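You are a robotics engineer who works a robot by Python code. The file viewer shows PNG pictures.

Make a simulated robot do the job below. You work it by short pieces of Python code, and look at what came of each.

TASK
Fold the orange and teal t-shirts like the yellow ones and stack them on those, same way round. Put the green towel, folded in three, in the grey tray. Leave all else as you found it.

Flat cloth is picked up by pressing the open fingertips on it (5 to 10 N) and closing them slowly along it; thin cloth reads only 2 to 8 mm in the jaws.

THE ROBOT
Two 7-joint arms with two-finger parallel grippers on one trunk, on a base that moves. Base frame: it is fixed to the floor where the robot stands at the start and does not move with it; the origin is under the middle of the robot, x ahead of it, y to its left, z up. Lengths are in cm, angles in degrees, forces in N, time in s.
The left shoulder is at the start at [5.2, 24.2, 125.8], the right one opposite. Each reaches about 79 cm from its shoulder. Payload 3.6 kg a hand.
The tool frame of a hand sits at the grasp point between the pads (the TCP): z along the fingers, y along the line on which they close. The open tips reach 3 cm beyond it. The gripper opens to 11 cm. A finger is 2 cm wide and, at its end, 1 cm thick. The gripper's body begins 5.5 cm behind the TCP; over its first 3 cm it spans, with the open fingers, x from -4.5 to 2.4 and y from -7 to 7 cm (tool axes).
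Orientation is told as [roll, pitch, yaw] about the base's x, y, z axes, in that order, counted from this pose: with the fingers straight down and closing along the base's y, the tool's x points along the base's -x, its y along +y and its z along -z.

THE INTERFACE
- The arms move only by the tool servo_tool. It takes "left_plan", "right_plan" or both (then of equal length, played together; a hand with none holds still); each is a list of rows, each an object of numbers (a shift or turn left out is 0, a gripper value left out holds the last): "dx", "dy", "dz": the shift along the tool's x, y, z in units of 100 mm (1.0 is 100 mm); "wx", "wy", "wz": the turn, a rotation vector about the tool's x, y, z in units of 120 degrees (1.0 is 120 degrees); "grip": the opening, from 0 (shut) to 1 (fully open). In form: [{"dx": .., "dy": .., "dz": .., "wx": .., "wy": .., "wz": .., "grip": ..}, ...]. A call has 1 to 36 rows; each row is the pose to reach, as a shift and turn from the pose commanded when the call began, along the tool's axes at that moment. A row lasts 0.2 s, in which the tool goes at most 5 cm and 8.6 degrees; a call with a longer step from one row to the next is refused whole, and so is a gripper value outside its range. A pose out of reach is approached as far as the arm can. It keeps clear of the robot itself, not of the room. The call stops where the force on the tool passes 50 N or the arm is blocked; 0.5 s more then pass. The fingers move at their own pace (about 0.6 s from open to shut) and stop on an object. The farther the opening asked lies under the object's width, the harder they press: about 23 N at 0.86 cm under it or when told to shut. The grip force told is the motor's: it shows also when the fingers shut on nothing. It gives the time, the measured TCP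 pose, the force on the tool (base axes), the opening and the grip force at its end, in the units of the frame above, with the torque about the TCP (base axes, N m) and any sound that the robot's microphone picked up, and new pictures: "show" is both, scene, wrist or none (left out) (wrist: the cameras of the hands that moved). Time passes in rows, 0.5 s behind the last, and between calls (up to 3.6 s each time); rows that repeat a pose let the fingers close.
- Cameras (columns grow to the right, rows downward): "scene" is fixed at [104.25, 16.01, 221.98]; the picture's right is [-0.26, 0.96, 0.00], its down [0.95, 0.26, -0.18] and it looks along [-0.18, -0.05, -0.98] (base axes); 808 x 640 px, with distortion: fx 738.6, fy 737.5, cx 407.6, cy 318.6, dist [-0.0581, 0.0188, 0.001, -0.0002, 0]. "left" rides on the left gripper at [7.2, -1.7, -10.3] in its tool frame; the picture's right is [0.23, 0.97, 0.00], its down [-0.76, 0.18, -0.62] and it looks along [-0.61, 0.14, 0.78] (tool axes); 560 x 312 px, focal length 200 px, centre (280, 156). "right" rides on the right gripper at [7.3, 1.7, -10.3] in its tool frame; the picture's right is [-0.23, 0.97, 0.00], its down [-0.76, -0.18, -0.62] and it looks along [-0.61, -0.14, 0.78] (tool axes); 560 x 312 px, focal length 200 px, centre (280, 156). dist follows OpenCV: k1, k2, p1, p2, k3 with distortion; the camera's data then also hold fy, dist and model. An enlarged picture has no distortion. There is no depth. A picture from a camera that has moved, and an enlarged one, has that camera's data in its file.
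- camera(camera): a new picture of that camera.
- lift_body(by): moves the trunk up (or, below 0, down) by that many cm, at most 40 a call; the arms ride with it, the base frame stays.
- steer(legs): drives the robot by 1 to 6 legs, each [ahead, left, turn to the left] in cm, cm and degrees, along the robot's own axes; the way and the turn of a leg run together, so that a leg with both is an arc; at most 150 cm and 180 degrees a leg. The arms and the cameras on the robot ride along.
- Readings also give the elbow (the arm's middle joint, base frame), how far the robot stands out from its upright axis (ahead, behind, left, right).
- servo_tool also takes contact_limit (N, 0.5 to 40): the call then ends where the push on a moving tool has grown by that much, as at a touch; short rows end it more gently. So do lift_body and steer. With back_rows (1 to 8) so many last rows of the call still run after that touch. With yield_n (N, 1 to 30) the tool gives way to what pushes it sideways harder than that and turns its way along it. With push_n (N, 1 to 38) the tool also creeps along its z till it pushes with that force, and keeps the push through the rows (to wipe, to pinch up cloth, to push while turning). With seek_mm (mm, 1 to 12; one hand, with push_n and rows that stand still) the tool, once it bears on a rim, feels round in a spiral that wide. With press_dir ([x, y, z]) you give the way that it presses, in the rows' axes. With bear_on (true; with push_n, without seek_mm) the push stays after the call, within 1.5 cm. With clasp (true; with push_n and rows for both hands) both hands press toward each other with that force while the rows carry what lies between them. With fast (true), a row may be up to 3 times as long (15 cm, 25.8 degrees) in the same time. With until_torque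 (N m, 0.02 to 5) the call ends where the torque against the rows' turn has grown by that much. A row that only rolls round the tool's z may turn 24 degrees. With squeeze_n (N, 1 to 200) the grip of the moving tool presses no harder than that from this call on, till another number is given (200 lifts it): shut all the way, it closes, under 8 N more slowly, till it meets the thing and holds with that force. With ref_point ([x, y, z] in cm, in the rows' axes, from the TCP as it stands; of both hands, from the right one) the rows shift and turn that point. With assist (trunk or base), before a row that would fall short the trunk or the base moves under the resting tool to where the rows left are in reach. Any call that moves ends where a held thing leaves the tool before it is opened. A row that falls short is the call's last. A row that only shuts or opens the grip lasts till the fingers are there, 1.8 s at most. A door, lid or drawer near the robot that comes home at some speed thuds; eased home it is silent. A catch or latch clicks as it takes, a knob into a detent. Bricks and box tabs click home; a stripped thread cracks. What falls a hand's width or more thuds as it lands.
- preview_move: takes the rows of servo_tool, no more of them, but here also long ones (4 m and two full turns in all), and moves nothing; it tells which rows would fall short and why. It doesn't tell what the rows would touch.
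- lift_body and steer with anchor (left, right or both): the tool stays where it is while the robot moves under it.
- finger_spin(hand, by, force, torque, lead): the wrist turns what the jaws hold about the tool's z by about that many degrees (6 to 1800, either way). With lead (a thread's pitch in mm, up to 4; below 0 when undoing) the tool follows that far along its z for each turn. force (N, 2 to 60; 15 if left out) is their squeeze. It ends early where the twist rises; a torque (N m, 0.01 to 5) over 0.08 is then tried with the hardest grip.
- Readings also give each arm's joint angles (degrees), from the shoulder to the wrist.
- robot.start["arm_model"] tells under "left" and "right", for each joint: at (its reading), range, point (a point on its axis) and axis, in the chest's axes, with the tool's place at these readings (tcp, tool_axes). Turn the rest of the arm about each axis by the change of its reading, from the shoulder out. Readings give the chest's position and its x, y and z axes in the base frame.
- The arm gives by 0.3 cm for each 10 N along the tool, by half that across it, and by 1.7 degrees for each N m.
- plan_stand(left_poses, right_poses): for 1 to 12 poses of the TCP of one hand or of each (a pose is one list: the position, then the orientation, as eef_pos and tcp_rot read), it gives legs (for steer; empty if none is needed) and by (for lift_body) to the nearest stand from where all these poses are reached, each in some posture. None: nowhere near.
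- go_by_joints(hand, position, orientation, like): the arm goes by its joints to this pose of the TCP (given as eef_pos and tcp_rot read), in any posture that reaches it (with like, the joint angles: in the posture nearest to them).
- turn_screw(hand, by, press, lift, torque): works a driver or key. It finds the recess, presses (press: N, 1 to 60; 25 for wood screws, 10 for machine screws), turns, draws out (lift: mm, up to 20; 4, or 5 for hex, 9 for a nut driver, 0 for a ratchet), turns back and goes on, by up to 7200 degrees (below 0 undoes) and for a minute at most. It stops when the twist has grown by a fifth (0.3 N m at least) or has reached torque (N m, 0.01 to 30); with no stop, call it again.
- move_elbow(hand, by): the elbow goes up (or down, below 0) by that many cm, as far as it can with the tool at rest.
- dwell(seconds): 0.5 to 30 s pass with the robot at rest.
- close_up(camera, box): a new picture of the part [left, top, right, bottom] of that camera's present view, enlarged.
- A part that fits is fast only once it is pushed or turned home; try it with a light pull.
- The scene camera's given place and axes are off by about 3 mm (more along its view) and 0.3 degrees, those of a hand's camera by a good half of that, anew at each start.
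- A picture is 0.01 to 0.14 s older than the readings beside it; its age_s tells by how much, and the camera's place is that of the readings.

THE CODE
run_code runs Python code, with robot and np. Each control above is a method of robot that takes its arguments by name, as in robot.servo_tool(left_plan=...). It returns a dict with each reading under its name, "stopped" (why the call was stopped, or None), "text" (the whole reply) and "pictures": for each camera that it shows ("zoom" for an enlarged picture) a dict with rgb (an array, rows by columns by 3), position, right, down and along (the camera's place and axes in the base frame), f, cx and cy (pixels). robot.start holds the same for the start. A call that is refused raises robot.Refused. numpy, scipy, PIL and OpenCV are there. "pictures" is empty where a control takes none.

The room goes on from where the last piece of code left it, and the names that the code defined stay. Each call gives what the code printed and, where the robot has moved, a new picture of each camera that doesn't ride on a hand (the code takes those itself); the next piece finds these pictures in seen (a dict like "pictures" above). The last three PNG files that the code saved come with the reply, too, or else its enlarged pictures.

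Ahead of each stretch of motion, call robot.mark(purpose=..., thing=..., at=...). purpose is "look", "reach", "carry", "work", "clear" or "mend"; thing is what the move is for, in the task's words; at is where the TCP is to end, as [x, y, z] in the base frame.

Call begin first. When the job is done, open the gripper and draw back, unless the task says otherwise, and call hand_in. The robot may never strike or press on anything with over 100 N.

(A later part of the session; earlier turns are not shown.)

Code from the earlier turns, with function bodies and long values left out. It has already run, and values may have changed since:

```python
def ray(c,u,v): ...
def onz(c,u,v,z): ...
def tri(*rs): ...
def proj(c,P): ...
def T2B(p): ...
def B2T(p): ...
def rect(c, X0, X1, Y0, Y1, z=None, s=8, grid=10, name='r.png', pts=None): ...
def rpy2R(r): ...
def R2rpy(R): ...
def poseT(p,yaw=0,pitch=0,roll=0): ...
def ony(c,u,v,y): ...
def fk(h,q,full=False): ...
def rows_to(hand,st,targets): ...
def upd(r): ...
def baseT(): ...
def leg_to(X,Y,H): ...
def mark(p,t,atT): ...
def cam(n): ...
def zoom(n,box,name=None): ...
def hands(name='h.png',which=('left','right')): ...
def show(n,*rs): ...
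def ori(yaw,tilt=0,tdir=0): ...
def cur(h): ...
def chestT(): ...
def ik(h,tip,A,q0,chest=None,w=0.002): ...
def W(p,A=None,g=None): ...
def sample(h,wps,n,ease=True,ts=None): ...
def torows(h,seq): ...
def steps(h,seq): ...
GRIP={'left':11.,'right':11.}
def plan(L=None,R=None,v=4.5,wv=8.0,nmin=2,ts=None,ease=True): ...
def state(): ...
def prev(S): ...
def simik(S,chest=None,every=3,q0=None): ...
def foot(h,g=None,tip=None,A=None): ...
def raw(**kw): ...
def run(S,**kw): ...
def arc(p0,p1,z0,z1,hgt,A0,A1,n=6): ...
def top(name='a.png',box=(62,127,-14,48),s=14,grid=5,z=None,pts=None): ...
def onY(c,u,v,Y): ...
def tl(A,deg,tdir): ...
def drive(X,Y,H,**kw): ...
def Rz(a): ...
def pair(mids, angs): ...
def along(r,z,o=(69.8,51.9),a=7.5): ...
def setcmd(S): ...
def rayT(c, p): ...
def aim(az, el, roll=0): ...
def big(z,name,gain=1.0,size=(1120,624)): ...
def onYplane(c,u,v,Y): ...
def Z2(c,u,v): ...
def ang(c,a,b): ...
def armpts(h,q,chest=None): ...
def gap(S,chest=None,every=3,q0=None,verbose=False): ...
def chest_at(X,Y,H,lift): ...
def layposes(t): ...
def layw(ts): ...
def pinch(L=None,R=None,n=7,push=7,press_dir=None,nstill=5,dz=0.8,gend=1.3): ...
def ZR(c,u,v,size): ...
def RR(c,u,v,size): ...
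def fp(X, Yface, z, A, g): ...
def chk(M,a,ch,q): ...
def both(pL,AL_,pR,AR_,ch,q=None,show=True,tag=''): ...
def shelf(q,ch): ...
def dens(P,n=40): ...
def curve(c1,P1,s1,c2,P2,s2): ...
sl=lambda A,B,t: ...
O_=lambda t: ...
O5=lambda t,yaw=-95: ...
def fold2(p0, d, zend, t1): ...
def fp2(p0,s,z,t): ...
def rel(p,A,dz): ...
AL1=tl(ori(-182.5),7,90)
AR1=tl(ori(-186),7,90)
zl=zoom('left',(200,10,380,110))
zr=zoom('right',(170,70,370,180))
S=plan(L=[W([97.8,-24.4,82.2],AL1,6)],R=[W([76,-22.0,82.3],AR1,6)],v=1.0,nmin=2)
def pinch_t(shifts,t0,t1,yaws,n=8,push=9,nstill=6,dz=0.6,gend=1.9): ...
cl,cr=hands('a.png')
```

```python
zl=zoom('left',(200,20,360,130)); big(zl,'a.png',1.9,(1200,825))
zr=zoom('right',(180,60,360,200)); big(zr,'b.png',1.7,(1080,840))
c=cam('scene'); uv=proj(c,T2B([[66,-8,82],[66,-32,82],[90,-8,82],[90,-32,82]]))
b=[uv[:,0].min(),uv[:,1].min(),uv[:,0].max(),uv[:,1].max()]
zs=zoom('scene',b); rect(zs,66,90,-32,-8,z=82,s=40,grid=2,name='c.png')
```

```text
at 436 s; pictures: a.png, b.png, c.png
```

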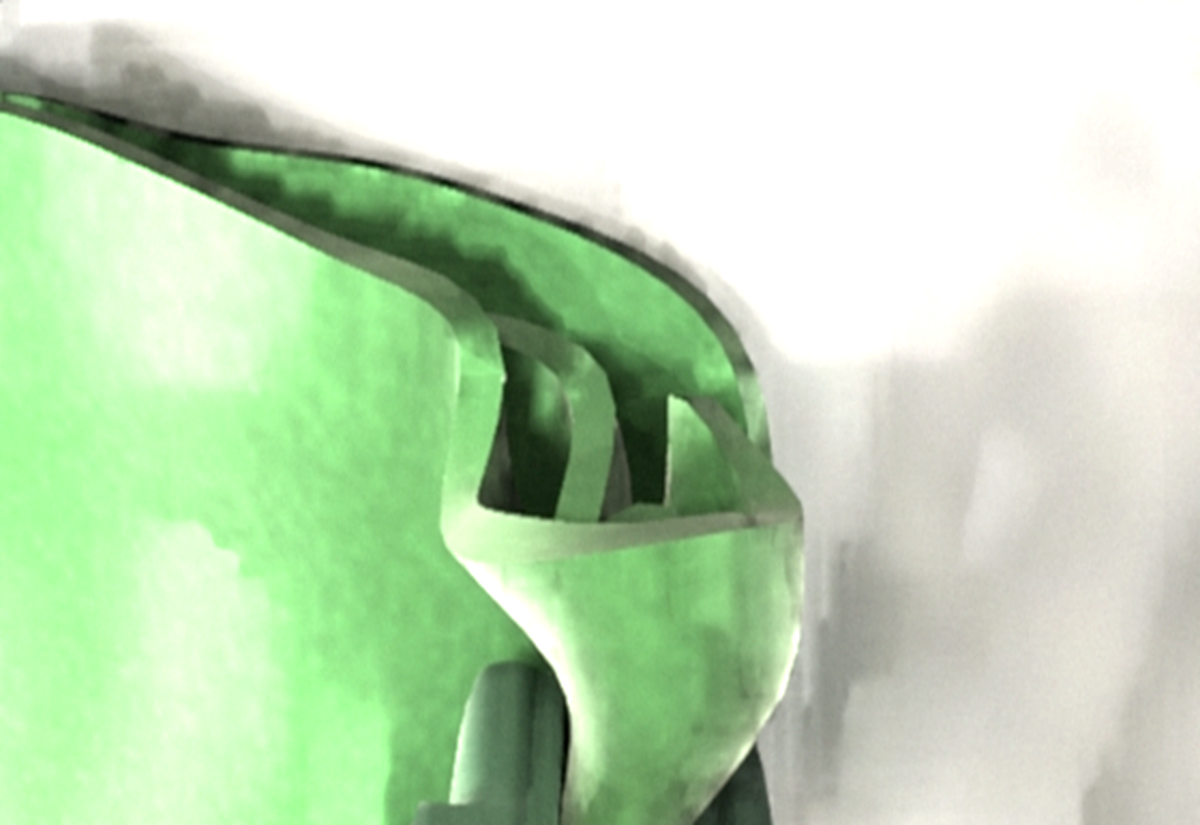

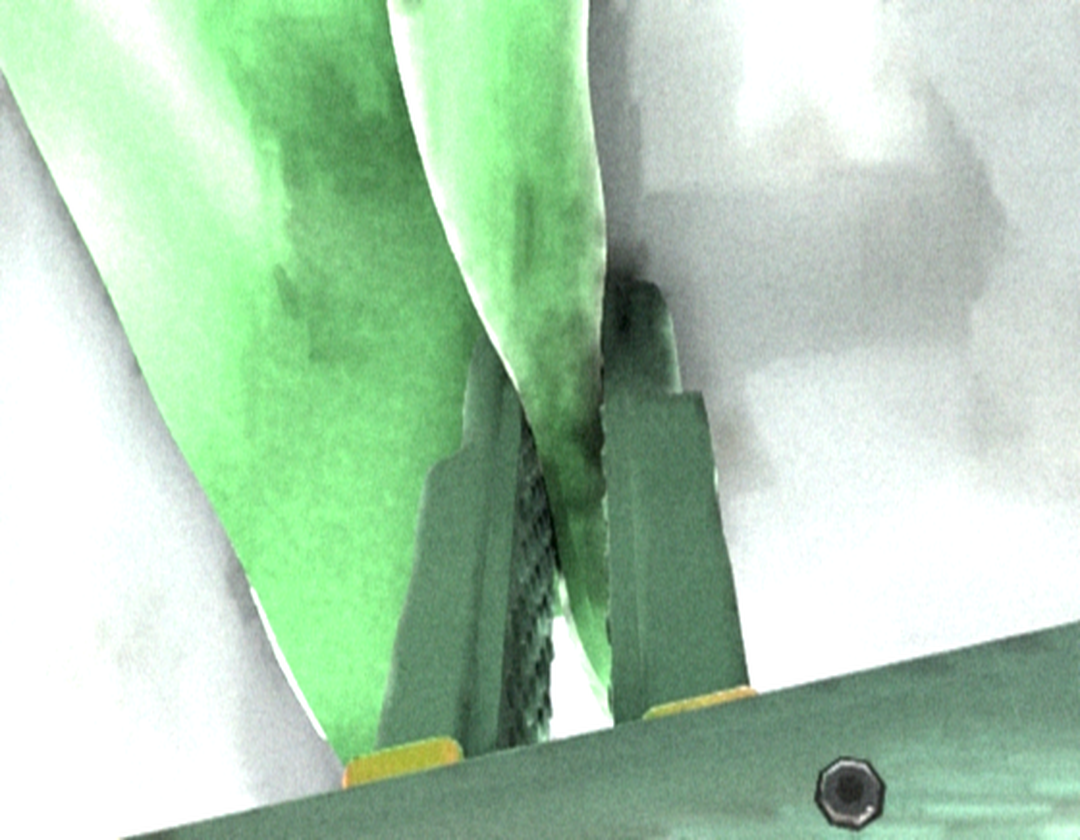

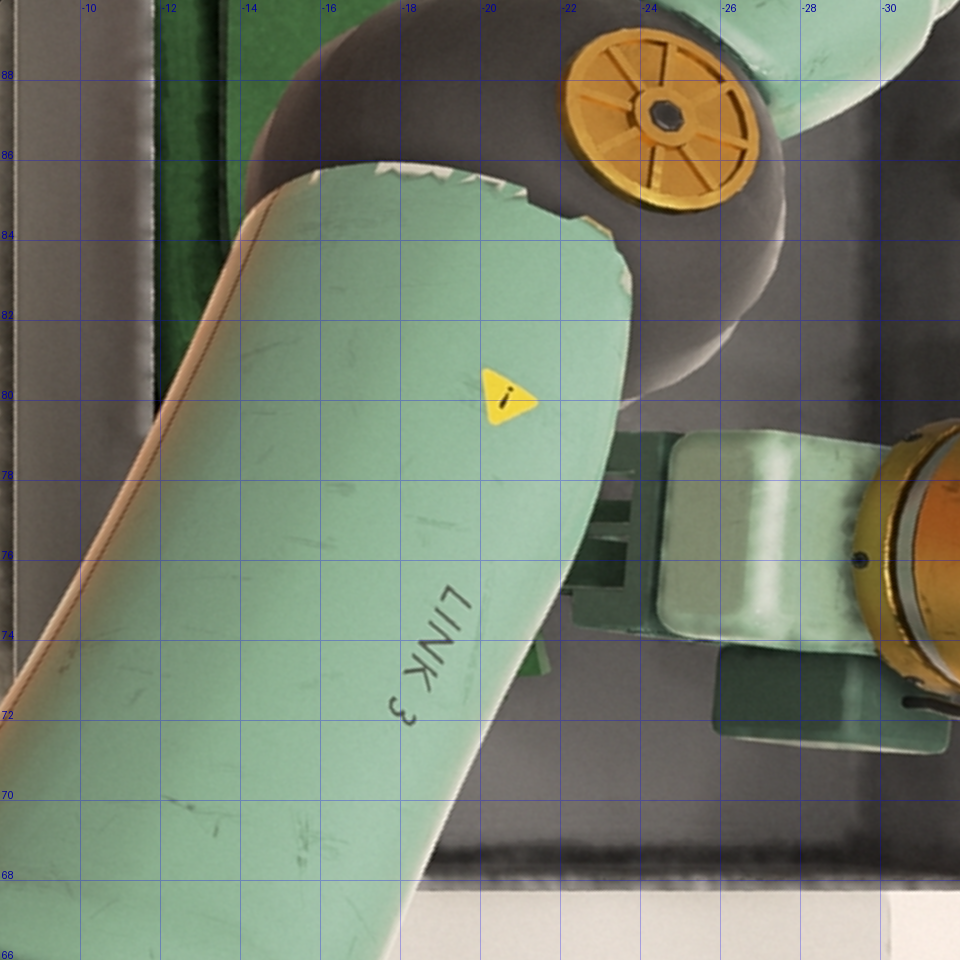

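```python
mark('mend','green towel',[87,-16.3,97.5])
AL2=tl(ori(-181),15,90); AR2=tl(ori(-182),15,90)
S=plan(L=[W([97.75,-22.0,84.0]),W([97.8,-18.8,90.3]),W([97.8,-15.6,94.5],AL2)],R=[W([76.15,-19.9,84.2]),W([76.05,-17.9,90.5]),W([76,-15.6,94.8],AR2)],v=1.6)
t=prev(S); print(len(S['left']),t); print(gap(S))
if t.startswith('every'):
    r=run(S); state()
    cl,cr=hands('a.png')
    top('b.png', box=(62,110,-36,0), s=20, z=86)
```

```text
13 every row is in reach
[6.6, 6.7, 6.9, 6.9, 6.9, 6.9]
left tip [ 97.91 -15.42  94.12] yaw 179 z [-0.    0.26 -0.96] open 1.13 gf 18.2 F [ 0.2  0.1 -0.6] q [  93   26  -85   74  132 -134  -52] elb [ 90.   7. 115.]
right tip [ 76.1  -15.51  94.41] yaw 178 z [-0.01  0.25 -0.97] open 0.91 gf 16.1 F [-0.1 -0.7  0.2] q [  95    6  -90   99 -114   92   35] elb [ 60. -45. 116.]
base [ 39.7  -3.5 -32.5] chest [ 44.7  -6.5 118.2] t 438.8 stopped None
at 440 s; pictures: scene, a.png, b.png
```

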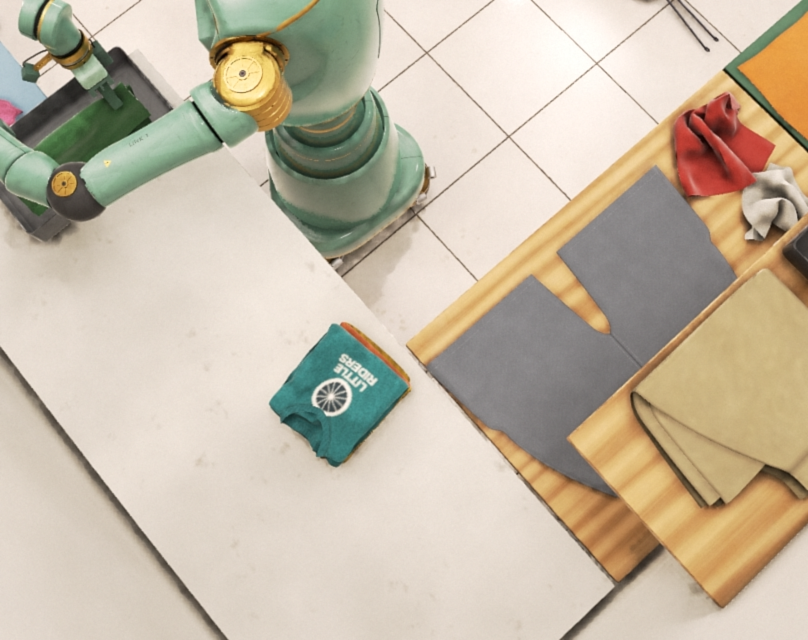

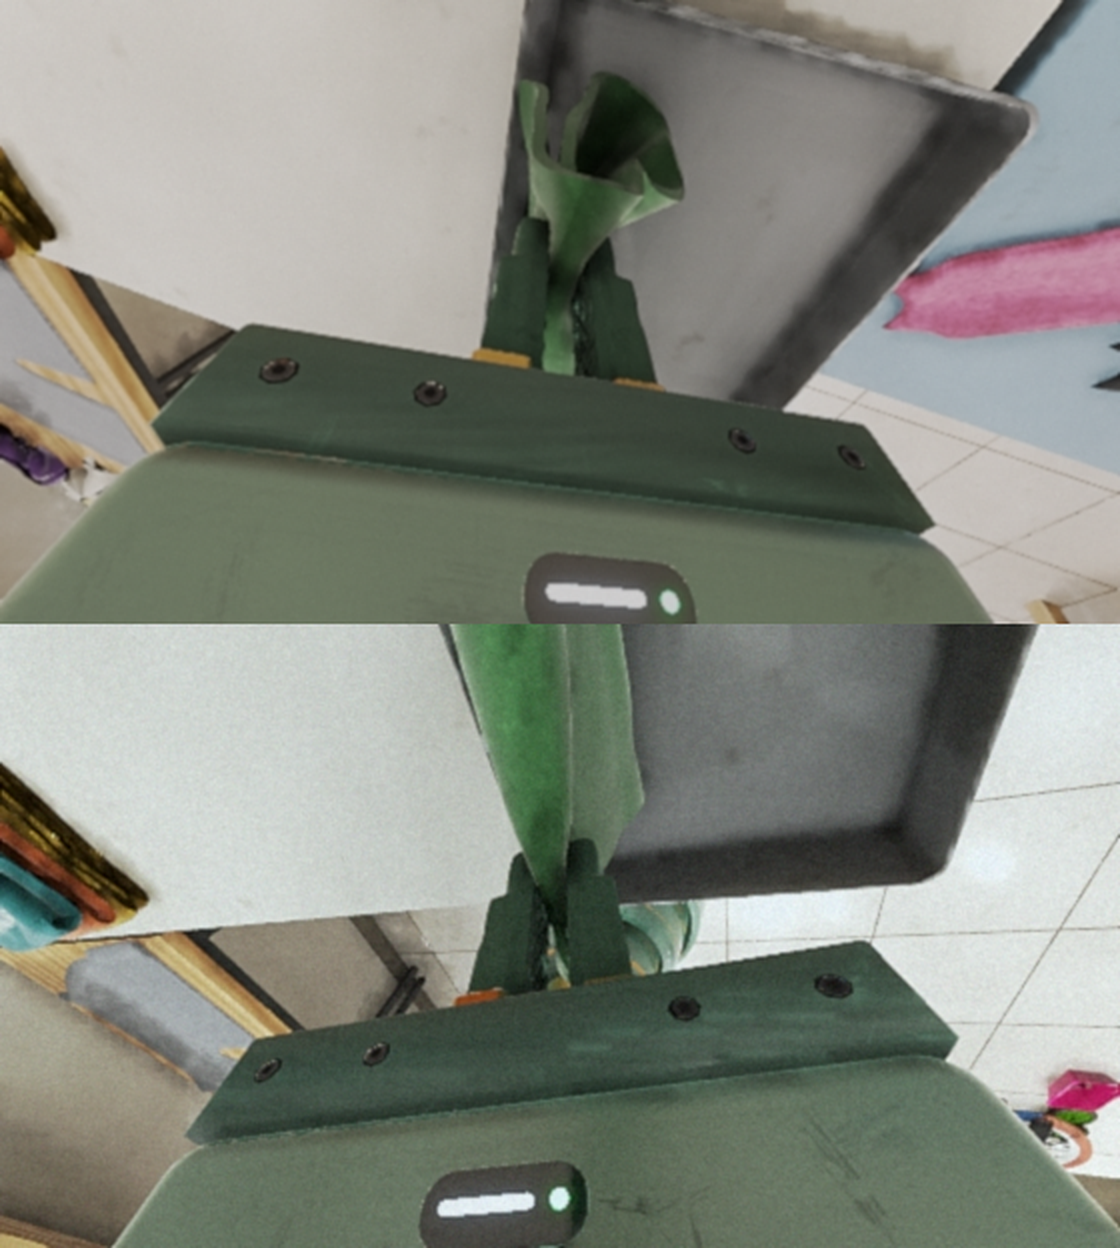

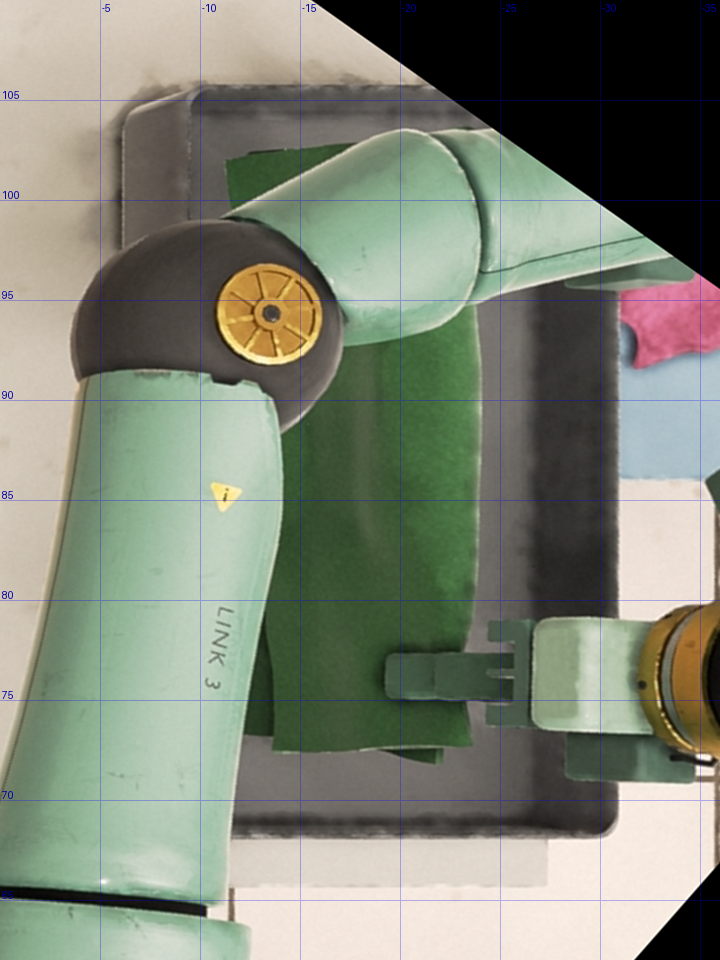

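```python
zl=zoom('left',(230,20,380,130)); big(zl,'a.png',1.5,(1125,825))
zr=zoom('right',(190,0,370,150)); big(zr,'b.png',1.3,(1080,900))
c=cam('scene'); uv=proj(c,T2B([[66,-6,86],[66,-30,86],[90,-6,86],[90,-30,86]]))
b=[uv[:,0].min(),uv[:,1].min(),uv[:,0].max(),uv[:,1].max()]
zs=zoom('scene',b); rect(zs,66,90,-30,-6,z=86,s=40,grid=2,name='c.png')
print(B2T(zl['position']),B2T(zr['position']),B2T(c['position']))
```

```text
[105.175781   -17.43162901 107.35      ] [ 83.35063931 -20.75477359 106.7       ] [ 78.2196931   70.75353144 221.98      ]
at 440 s; pictures: a.png, b.png, c.png
```

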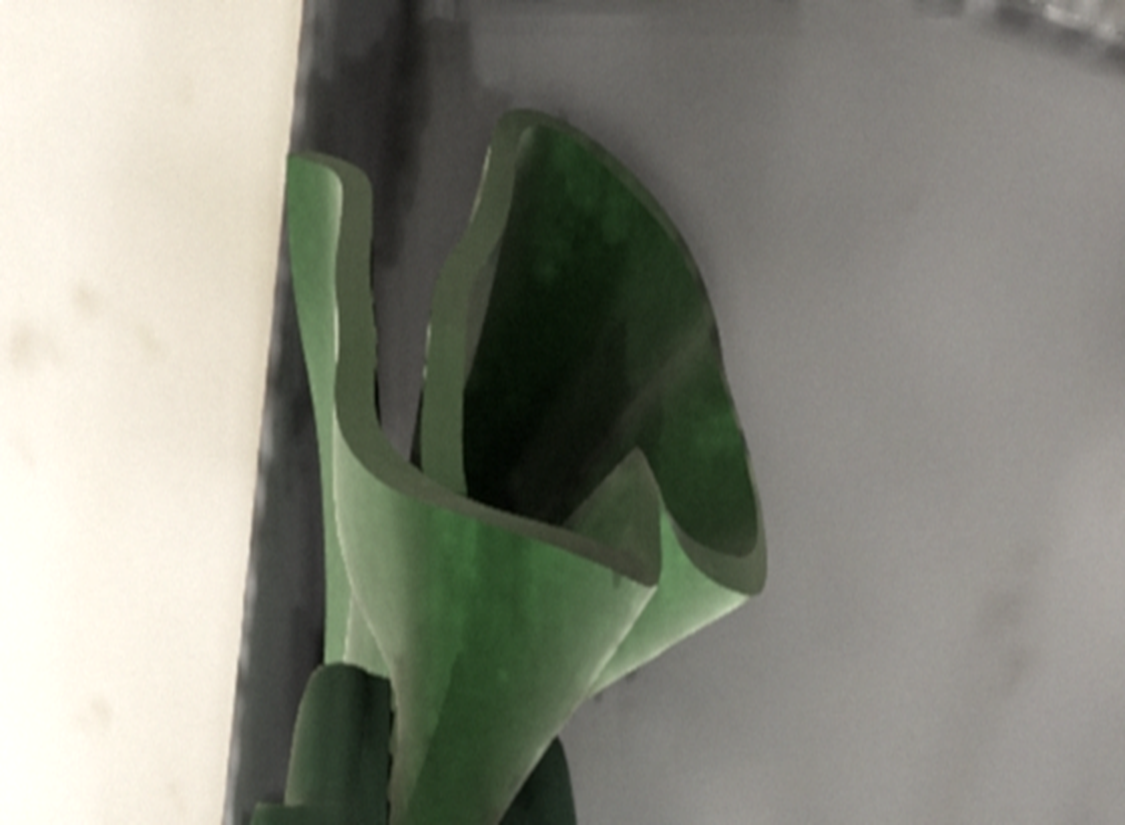

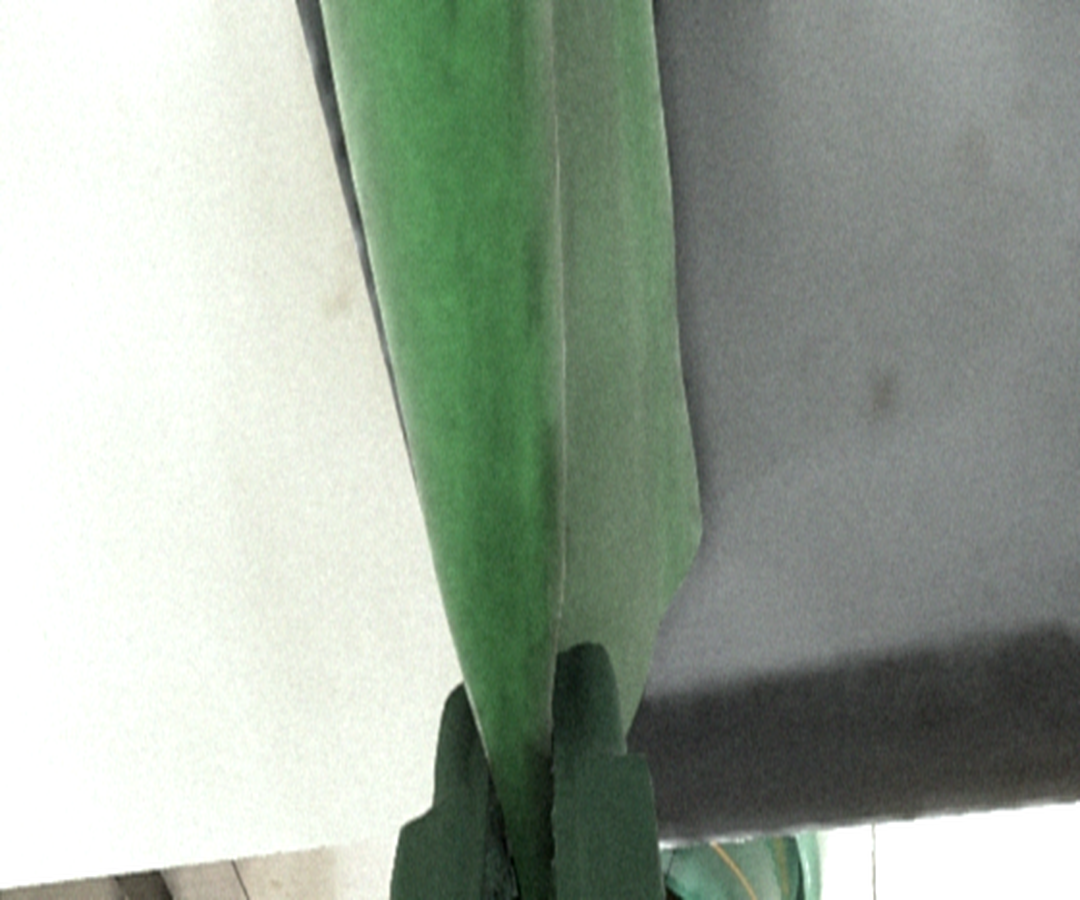

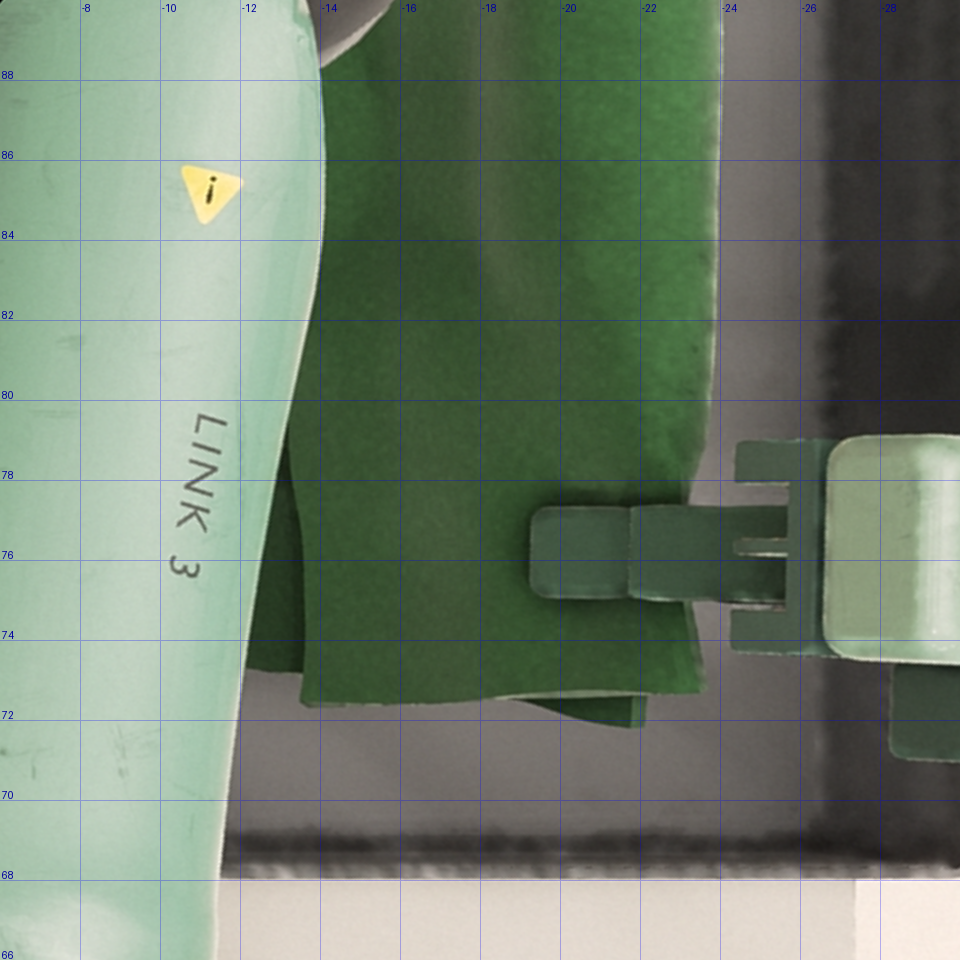

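```python
def onX(c,u,v,size,X):
    H,Wd=c['rgb'].shape[:2]; uu=u*Wd/size[0]; vv=v*H/size[1]
    o=B2T(c['position']); q=B2T(onz(c,uu,vv,70)); d=q-o
    return o+d*(X-o[0])/d[0]
for X in (101.5,102,102.5):
    print(X,[onX(zl,u,v,(1125,825),X).round(1).tolist() for u,v in[(290,157),(355,170),(525,115),(690,260),(760,590),(640,450),(655,585),(350,430)]])
for X in (72,73,74):
    print(X,[onX(zr,u,v,(1080,900),X).round(1).tolist() for u,v in[(700,535),(660,620),(630,730)]])
print([B2T(onz(zr,u*zr['rgb'].shape[1]/1080,v*zr['rgb'].shape[0]/900,82)).round(1).tolist() for u,v in[(700,535),(680,350),(655,10)]])
```

```text
101.5 [[101.5, -10.5, 87.4], [101.5, -11.4, 86.6], [101.5, -12.2, 75.6], [101.5, -17.0, 83.6], [101.5, -18.7, 95.9], [101.5, -17.2, 93.6], [101.5, -17.7, 96.7], [101.5, -14.5, 96.2]]
102 [[102.0, -11.5, 90.1], [102.0, -12.2, 89.4], [102.0, -12.9, 79.9], [102.0, -17.1, 86.9], [102.0, -18.5, 97.5], [102.0, -17.2, 95.5], [102.0, -17.6, 98.2], [102.0, -14.9, 97.7]]
102.5 [[102.5, -12.4, 92.8], [102.5, -13.0, 92.2], [102.5, -13.6, 84.2], [102.5, -17.1, 90.1], [102.5, -18.3, 99.0], [102.5, -17.2, 97.4], [102.5, -17.6, 99.6], [102.5, -15.3, 99.2]]
72 [[72.0, -16.4, 79.7], [72.0, -15.5, 83.6], [72.0, -15.3, 87.8]]
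73 [[73.0, -16.7, 82.1], [73.0, -16.0, 85.6], [73.0, -15.7, 89.5]]
74 [[74.0, -17.1, 84.4], [74.0, -16.4, 87.6], [74.0, -16.2, 91.1]]
[[73.0, -16.7, 82.0], [76.7, -16.7, 82.0], [82.0, -16.9, 82.0]]
at 440 s; pictures: none, as the robot has not moved
```

```python
mark('mend','green towel',[87,-24.7,85.3])
S=plan(L=[W([97.85,-17.2,91.8]),W([97.8,-20.6,88.2]),W([97.8,-23.3,84.6]),W([97.8,-23.9,82.3],AL2)],R=[W([76.05,-17.2,92.0]),W([76,-20.6,88.4]),W([76,-23.3,84.9]),W([76,-23.9,82.7],AR2)],v=1.5)
t=prev(S); print(len(S['left']),t); print(gap(S))
if t.startswith('every'):
    r=run(S); state()
    cl,cr=hands('a.png')
    zl=zoom('left',(120,15,360,150)); big(zl,'b.png',1.4,(1280,720))
```

```text
13 every row is in reach
[6.9, 6.8, 6.8, 6.8, 6.9, 6.9]
left tip [ 97.76 -23.96  82.35] yaw 179 z [ 0.    0.25 -0.97] open 1.13 gf 18.4 F [-0.1  0.   0. ] q [  81    2  -80   36  105 -116  -76] elb [ 84.  -5. 109.]
right tip [ 76.03 -23.9   82.63] yaw 178 z [ 0.    0.26 -0.97] open 0.91 gf 16.3 F [ 0.  -0.2  0.6] q [  84   16  -98   95 -118   81   24] elb [ 55. -49. 110.]
base [ 39.7  -3.5 -32.5] chest [ 44.7  -6.6 118.2] t 442.9 stopped None
at 443 s; pictures: scene, a.png, b.png
```

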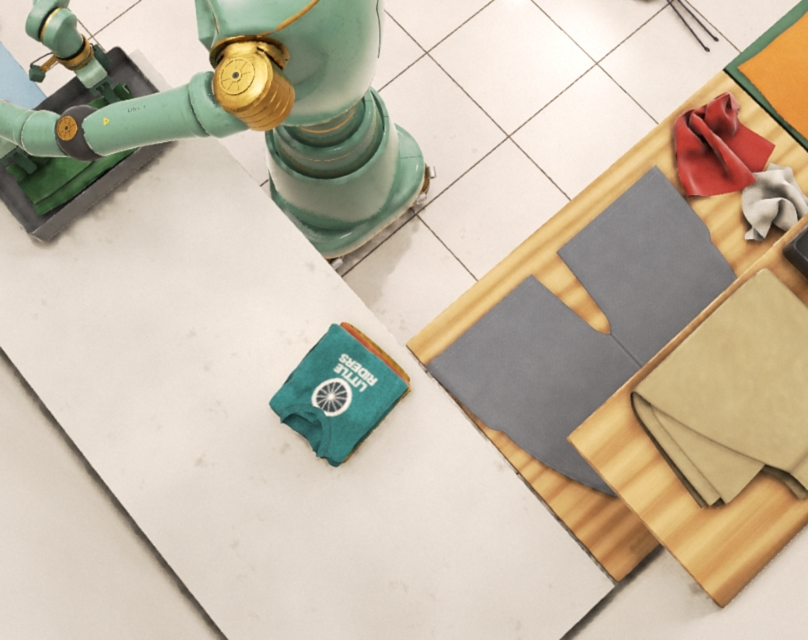

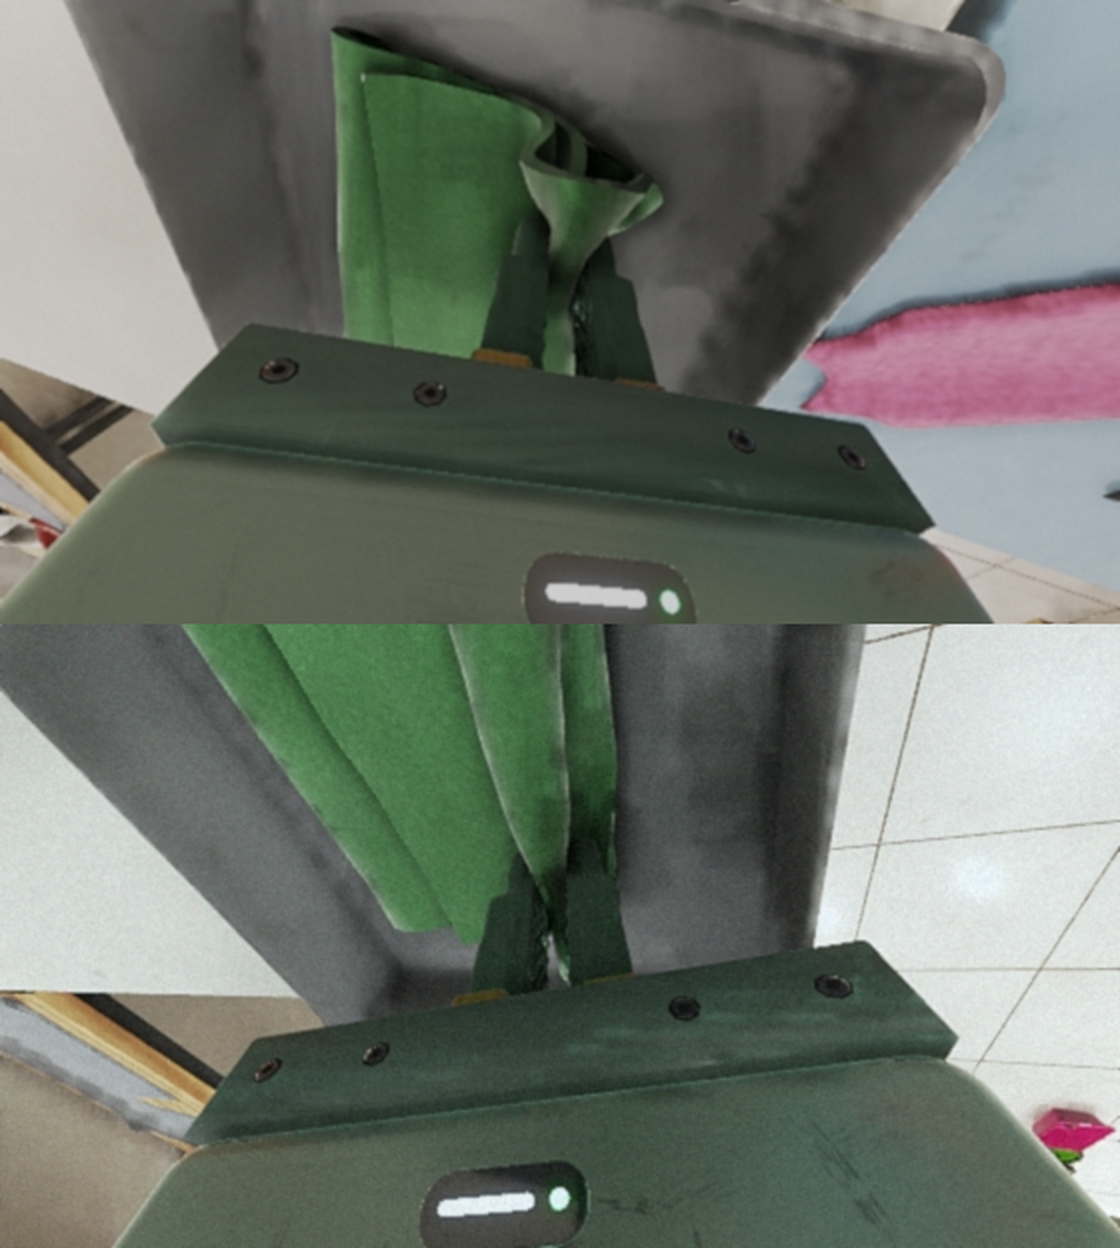

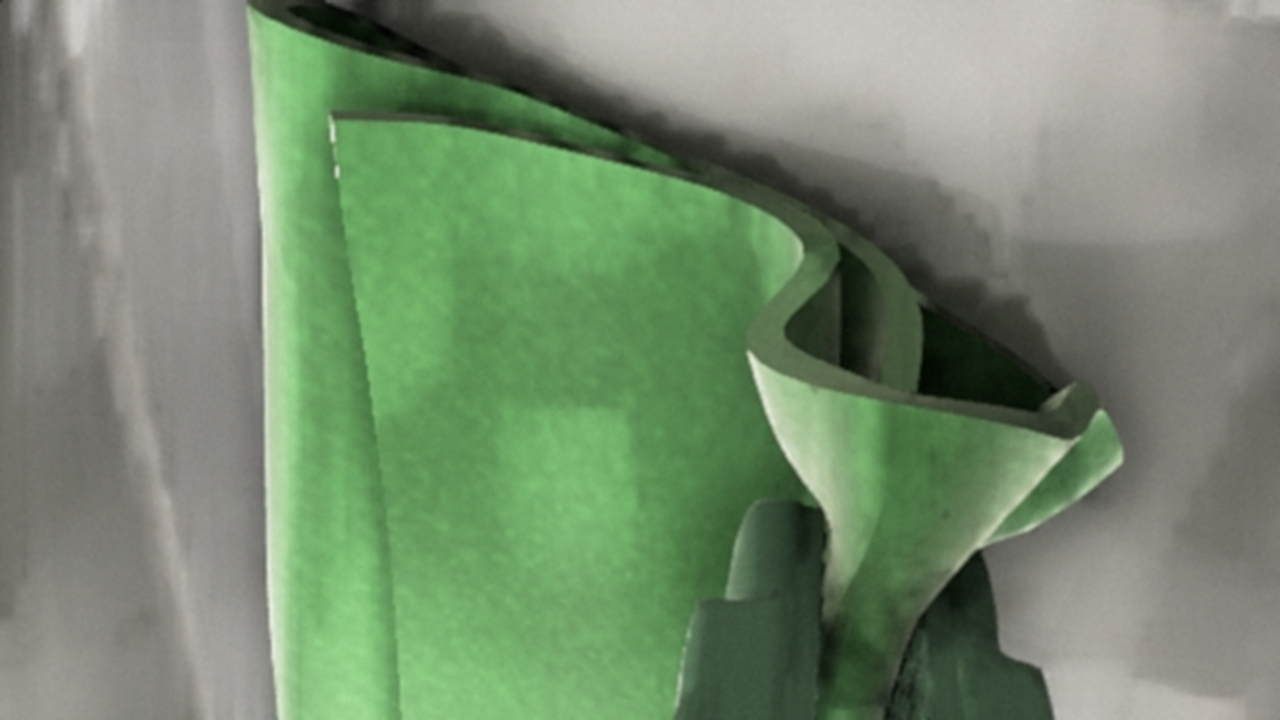

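```python
f=lambda c,pts,z,off=0:[B2T(onz(c,u/2,(v-off)/2,z)).round(1).tolist() for u,v in pts]
print('L fold1',f(cl,[(332,30),(337,200),(345,330)],81.3))
print('L top edge',f(cl,[(362,72),(378,220),(392,335)],81.9))
print('R fold1',f(cr,[(397,928),(310,805),(190,632)],81.3,624))
print('R top edge',f(cr,[(462,942),(345,755),(268,632)],81.9,624))
print('R bulge',f(cr,[(616,870),(615,770),(604,632)],81.2,624))
zr=zoom('right',(150,0,370,180)); big(zr,'a.png',1.4,(1100,900))
top('b.png', box=(62,110,-36,0), s=20, z=82)
```

```text
L fold1 [[102.4, -14.4, 81.3], [95.9, -13.6, 81.3], [87.8, -12.9, 81.3]]
L top edge [[101.5, -15.9, 81.9], [96.0, -16.0, 81.9], [89.4, -16.3, 81.9]]
R fold1 [[72.6, -12.9, 81.3], [79.7, -12.6, 81.3], [86.1, -12.4, 81.3]]
R top edge [[71.9, -17.2, 81.9], [81.3, -16.5, 81.9], [85.2, -16.2, 81.9]]
R bulge [[74.9, -25.6, 81.2], [78.8, -26.2, 81.2], [82.6, -26.6, 81.2]]
at 443 s; pictures: a.png, b.png
```

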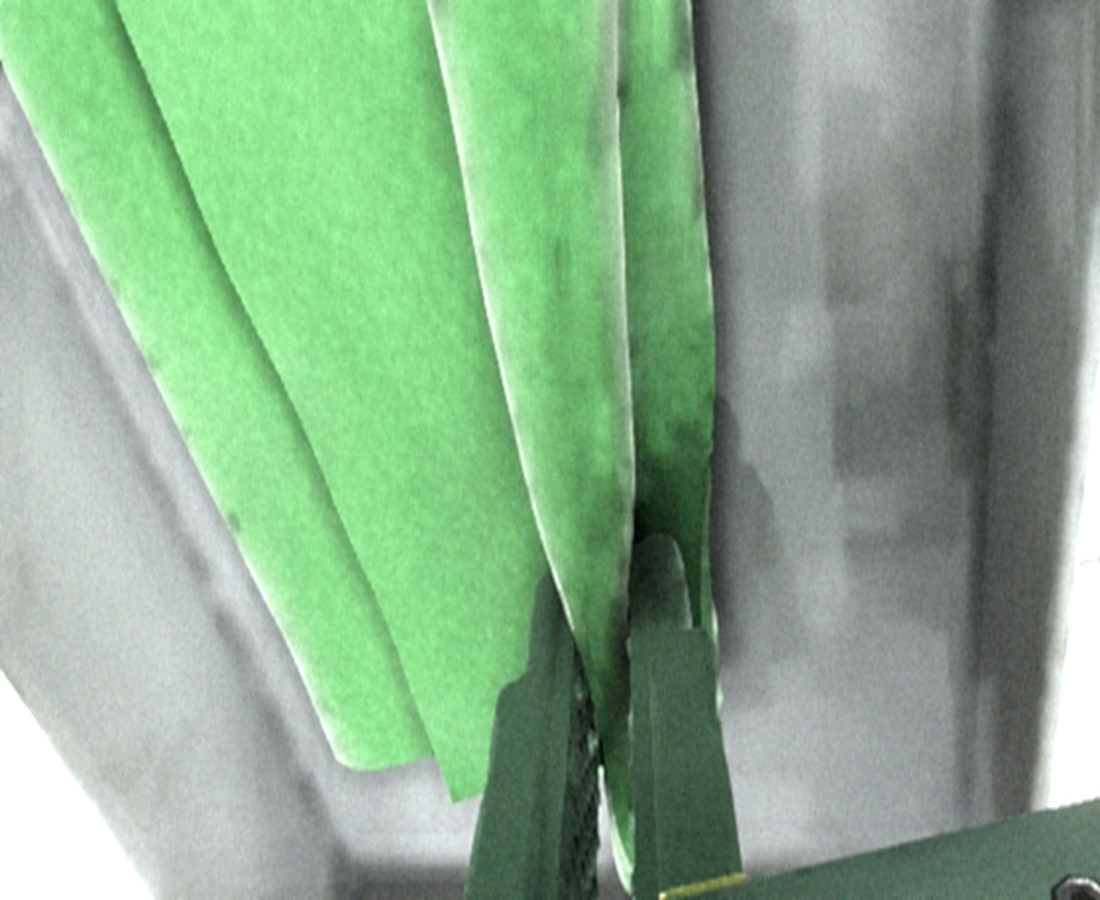

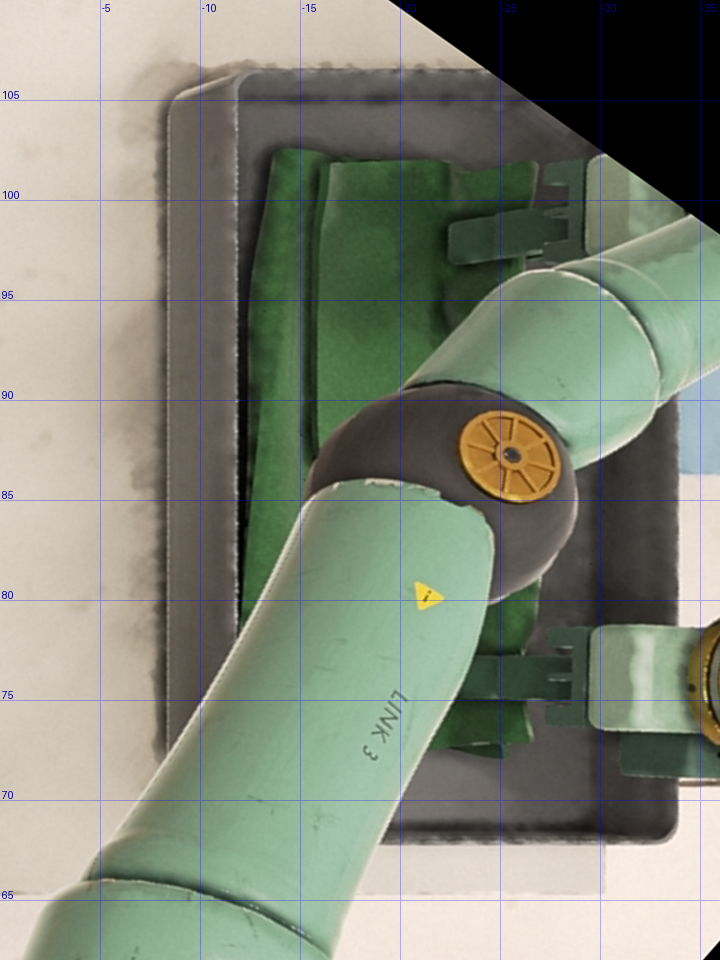

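```python
mark('clear','green towel',[87,-25,95])
AL3=tl(ori(-181),3,90); AR3=tl(ori(-182),3,90)
S=plan(L=[W([97.8,-24.7,82.4],tl(ori(-181),13,90),2.6),W([97.8,-26.9,83.4],AL3,3.2),W([97.8,-27.0,86.0],AL3,3.2),W([97.8,-25.0,92],AL3,3.2)],
       R=[W([76,-24.7,82.7],tl(ori(-182),13,90),2.6),W([76,-26.9,83.6],AR3,3.2),W([76,-27.0,86.2],AR3,3.2),W([76,-25.0,92],AR3,3.2)],v=2.2,nmin=16,ts=[0,4.5,9,11.5,16])
for p,A,g in S['left']: print(p.round(1),round(np.degrees(np.arcsin(A[1,2])),1),round(g,2))
t=prev(S); print(len(S['left']),t); print(gap(S))
if t.startswith('every'):
    r=run(S); state()
    cl,cr=hands('a.png')
    top('b.png', box=(62,110,-36,0), s=20, z=82)
```

```text
[ 97.8 -24.   82.3] 14.4 0.14
[ 97.8 -24.   82.3] 14.2 0.55
[ 97.8 -24.2  82.4] 13.8 1.2
[ 97.8 -24.4  82.4] 13.4 1.88
[ 97.8 -24.7  82.4] 13.0 2.57
[ 97.8 -25.2  82.5] 10.5 2.75
[ 97.8 -25.9  82.7] 7.9 2.91
[ 97.8 -26.6  83. ] 5.2 3.07
[ 97.8 -26.9  83.5] 3.0 3.2
[ 97.8 -27.   84.6] 3.0 3.2
[ 97.8 -27.   86.1] 3.0 3.2
[ 97.8 -26.8  87.5] 3.0 3.2
[ 97.8 -26.3  89. ] 3.0 3.2
[ 97.8 -25.7  90.6] 3.0 3.2
[ 97.8 -25.2  91.6] 3.0 3.2
[ 97.8 -25.   92. ] 3.0 3.2
16 every row is in reach
[6.8, 6.9, 6.9, 6.9, 6.9, 6.9, 6.9]
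left tip [ 97.87 -25.01  91.97] yaw 179 z [ 0.    0.06 -1.  ] open 3.17 gf 0.0 F [ 0.2 -0.3 -0.2] q [  88   15  -77   60  116 -119  -65] elb [ 88.   1. 113.]
right tip [ 76.04 -25.    92.02] yaw 178 z [-0.    0.05 -1.  ] open 3.17 gf 0.0 F [-0.6 -0.6  0.5] q [ 100   13  -98  100 -117   96   28] elb [ 57. -48. 118.]
base [ 39.7  -3.5 -32.5] chest [ 44.7  -6.5 118.2] t 446.6 stopped None
at 447 s; pictures: scene, a.png, b.png
```

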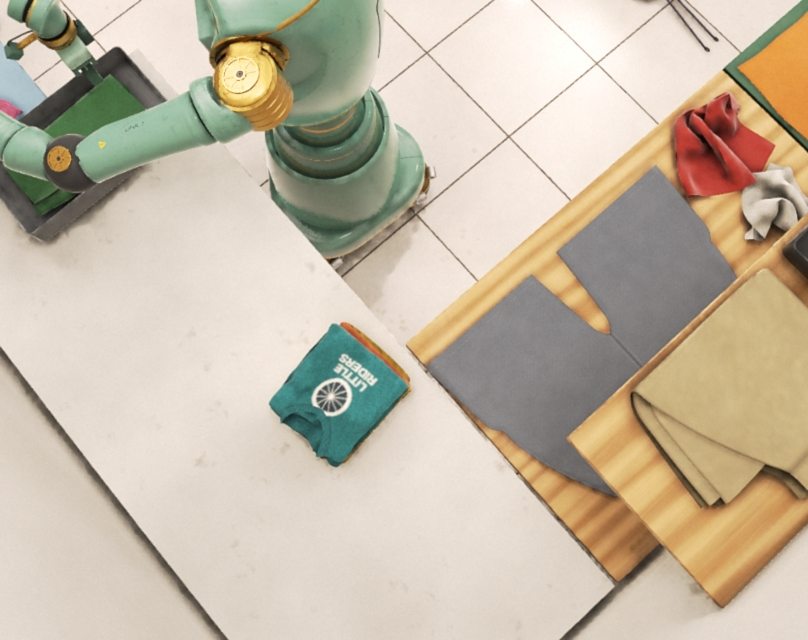

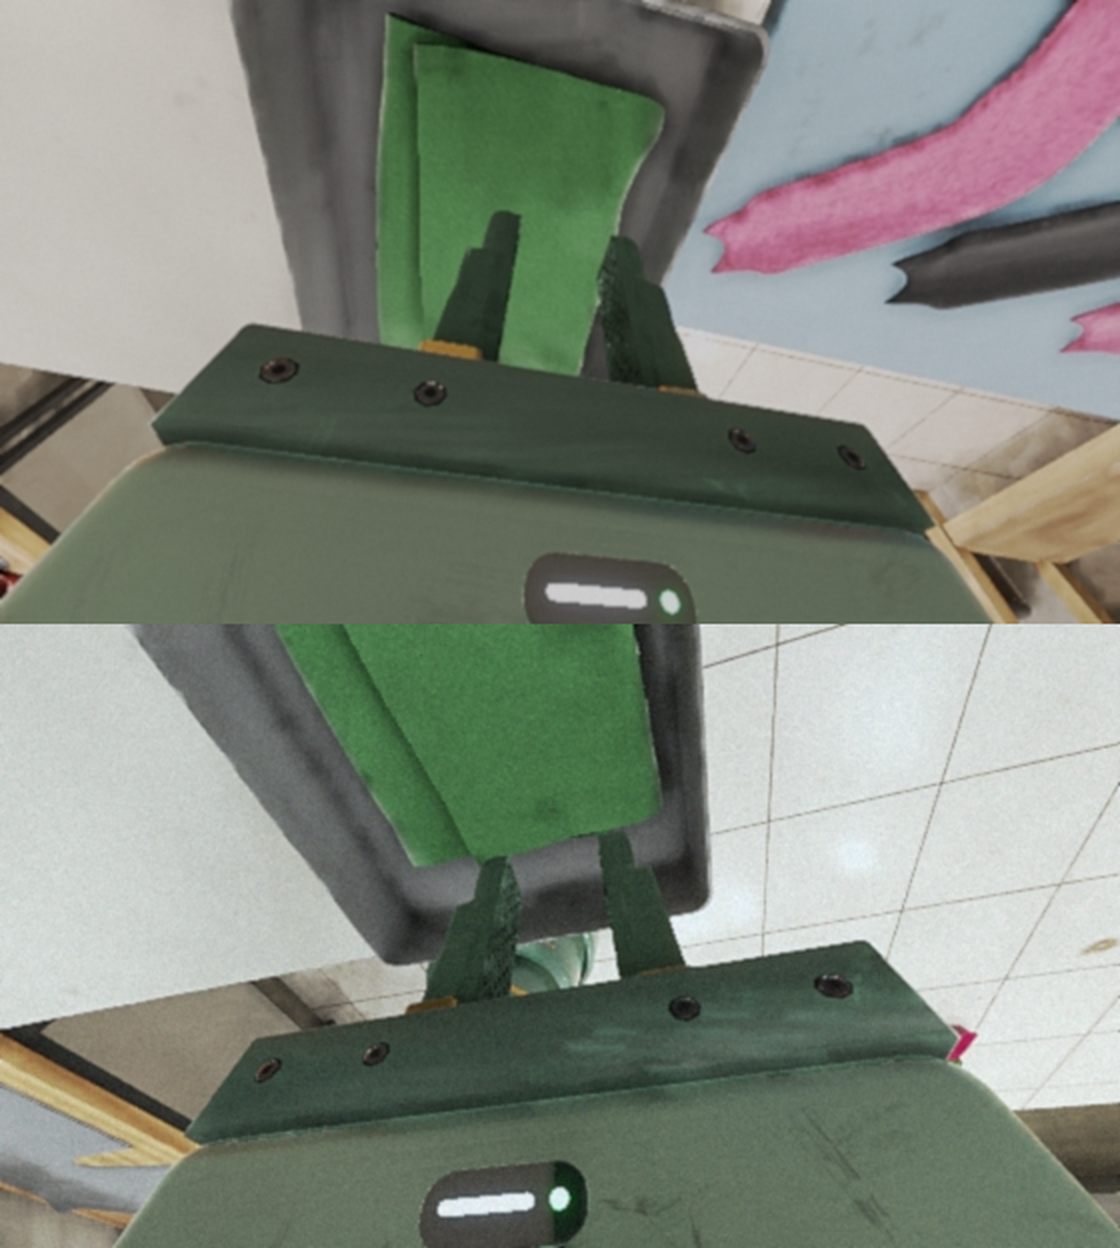

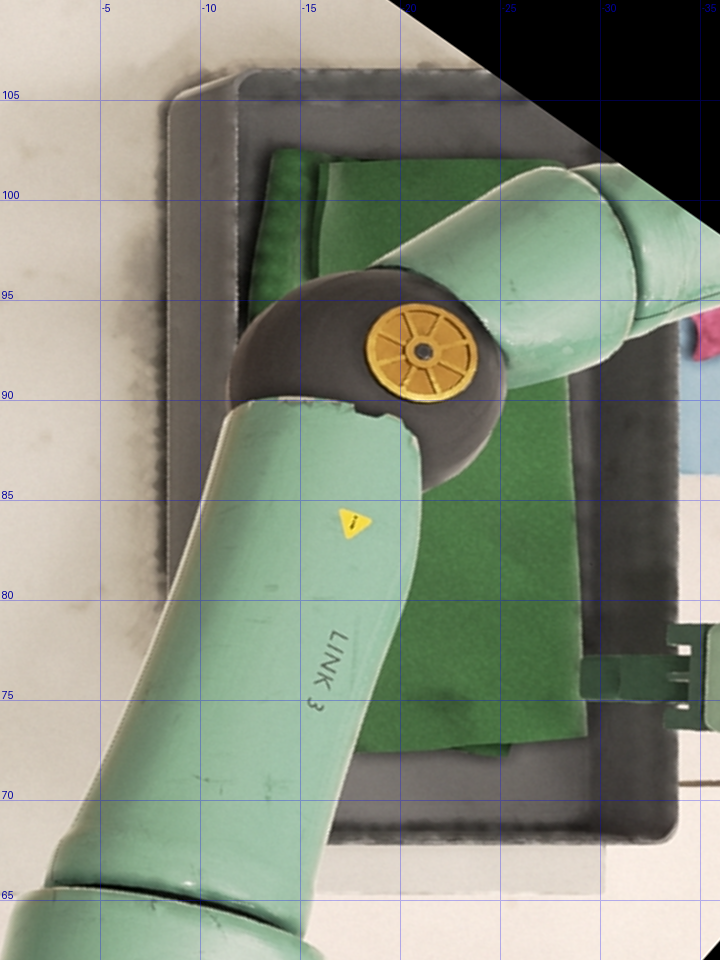

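```python
print('L fold1',f(cl,[(388,14),(378,200),(380,330)],81.3))
print('L top edge',f(cl,[(414,44),(417,200),(420,330)],81.9))
print('L fold2',f(cl,[(664,108),(622,210),(583,365)],81.3))
print('R fold1',f(cr,[(415,866),(345,750),(283,632)],81.3,624))
print('R top edge',f(cr,[(472,858),(410,750),(348,632)],81.9,624))
print('R fold2',f(cr,[(660,812),(648,720),(633,632)],81.3,624))
zl=zoom('left',(170,0,370,125)); big(zl,'a.png',1.3,(1200,750))
zr=zoom('right',(130,0,370,150)); big(zr,'b.png',1.3,(1200,750))
for pl,pr in [([84,8,106],[64,-22,106]),([80,10,106],[60,-26,106]),([86,6,104],[62,-24,104])]:
    S=plan(L=[W([96,-19,100],None,6),W(pl,ori(-185),8)],R=[W([74,-25,100],None,6),W(pr,ori(-185),8)],v=4)
    print(pl,pr,len(S['left']),prev(S)[:200]); print(gap(S)); simik(S,every=50)
```

```text
L fold1 [[102.5, -14.6, 81.3], [92.4, -13.6, 81.3], [80.9, -13.1, 81.3]]
L top edge [[101.6, -16.1, 81.9], [93.3, -16.3, 81.9], [82.4, -16.5, 81.9]]
L fold2 [[101.6, -29.3, 81.3], [95.5, -28.9, 81.3], [81.5, -30.0, 81.3]]
R fold1 [[72.7, -13.0, 81.3], [80.6, -12.8, 81.3], [86.1, -13.0, 81.3]]
R top edge [[72.6, -17.4, 81.9], [79.7, -16.7, 81.9], [85.2, -16.5, 81.9]]
R fold2 [[72.5, -29.7, 81.3], [77.7, -29.7, 81.3], [81.6, -29.5, 81.3]]
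[84, 8, 106] [64, -22, 106] 14 every row is in reach
[6.8, 6.6, 9.5, 15.4, 20.2, 20.7]
l 0 [ 98. -25.  93.] [  89   16  -77   61  117 -120  -64] err 0.0 0.0 elb [ 88.   1. 113.]
l 13 [ 84.   8. 106.] [ 104   84  -71  138  158 -134  -46] err 0.0 0.0 elb [ 81.  35. 119.]
r 0 [ 76. -25.  92.] [ 100   12  -98  100 -117   96   28] err 0.0 0.0 elb [ 58. -48. 118.]
r 13 [ 64. -22. 106.] [ 115   18  -83  125 -107  111   46] err 0.0 0.0 elb [ 55. -49. 127.]
[80, 10, 106] [60, -26, 106] 16 left hand would fall short: row 15, 16 (row 15: joint 4 at its end (1 is at the shoulder); short by 0.5 cm and 0.0 degrees; the last pose is in reach with the trunk moved by -5.0 cm; with assist the r
[6.8, 6.7, 8.8, 14.8, 20.5, 25.3, 25.3]
l 0 [ 98. -25.  93.] [  89   16  -77   61  117 -120  -64] err 0.0 0.0 elb [ 88.   1. 113.]
l 15 [ 80.  10. 106.] [ 104   89  -67  144  164 -134  -44] err 0.7 0.9 elb [ 79.  37. 119.]
r 0 [ 76. -25.  92.] [ 100   12  -98  100 -117   96   28] err 0.0 0.0 elb [ 58. -48. 118.]
r 15 [ 60. -26. 106.] [ 115   28  -82  135 -104  111   44] err 0.0 0.0 elb [ 50. -53. 126.]
[86, 6, 104] [62, -24, 104] 13 every row is in reach
[6.8, 6.8, 10.6, 18.6, 23.6, 23.6]
l 0 [ 98. -25.  93.] [  89   16  -77   61  117 -120  -64] err 0.0 0.0 elb [ 88.   1. 113.]
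l 12 [ 86.   6. 104.] [ 101   80  -74  134  149 -129  -50] err 0.0 0.0 elb [ 82.  34. 119.]
r 0 [ 76. -25.  93.] [ 100   12  -98  100 -117   96   28] err 0.0 0.0 elb [ 58. -48. 118.]
r 12 [ 62. -24. 104.] [ 113   23  -84  132 -108  109   47] err 0.0 0.0 elb [ 53. -51. 125.]
at 447 s; pictures: scene, a.png, b.png
```

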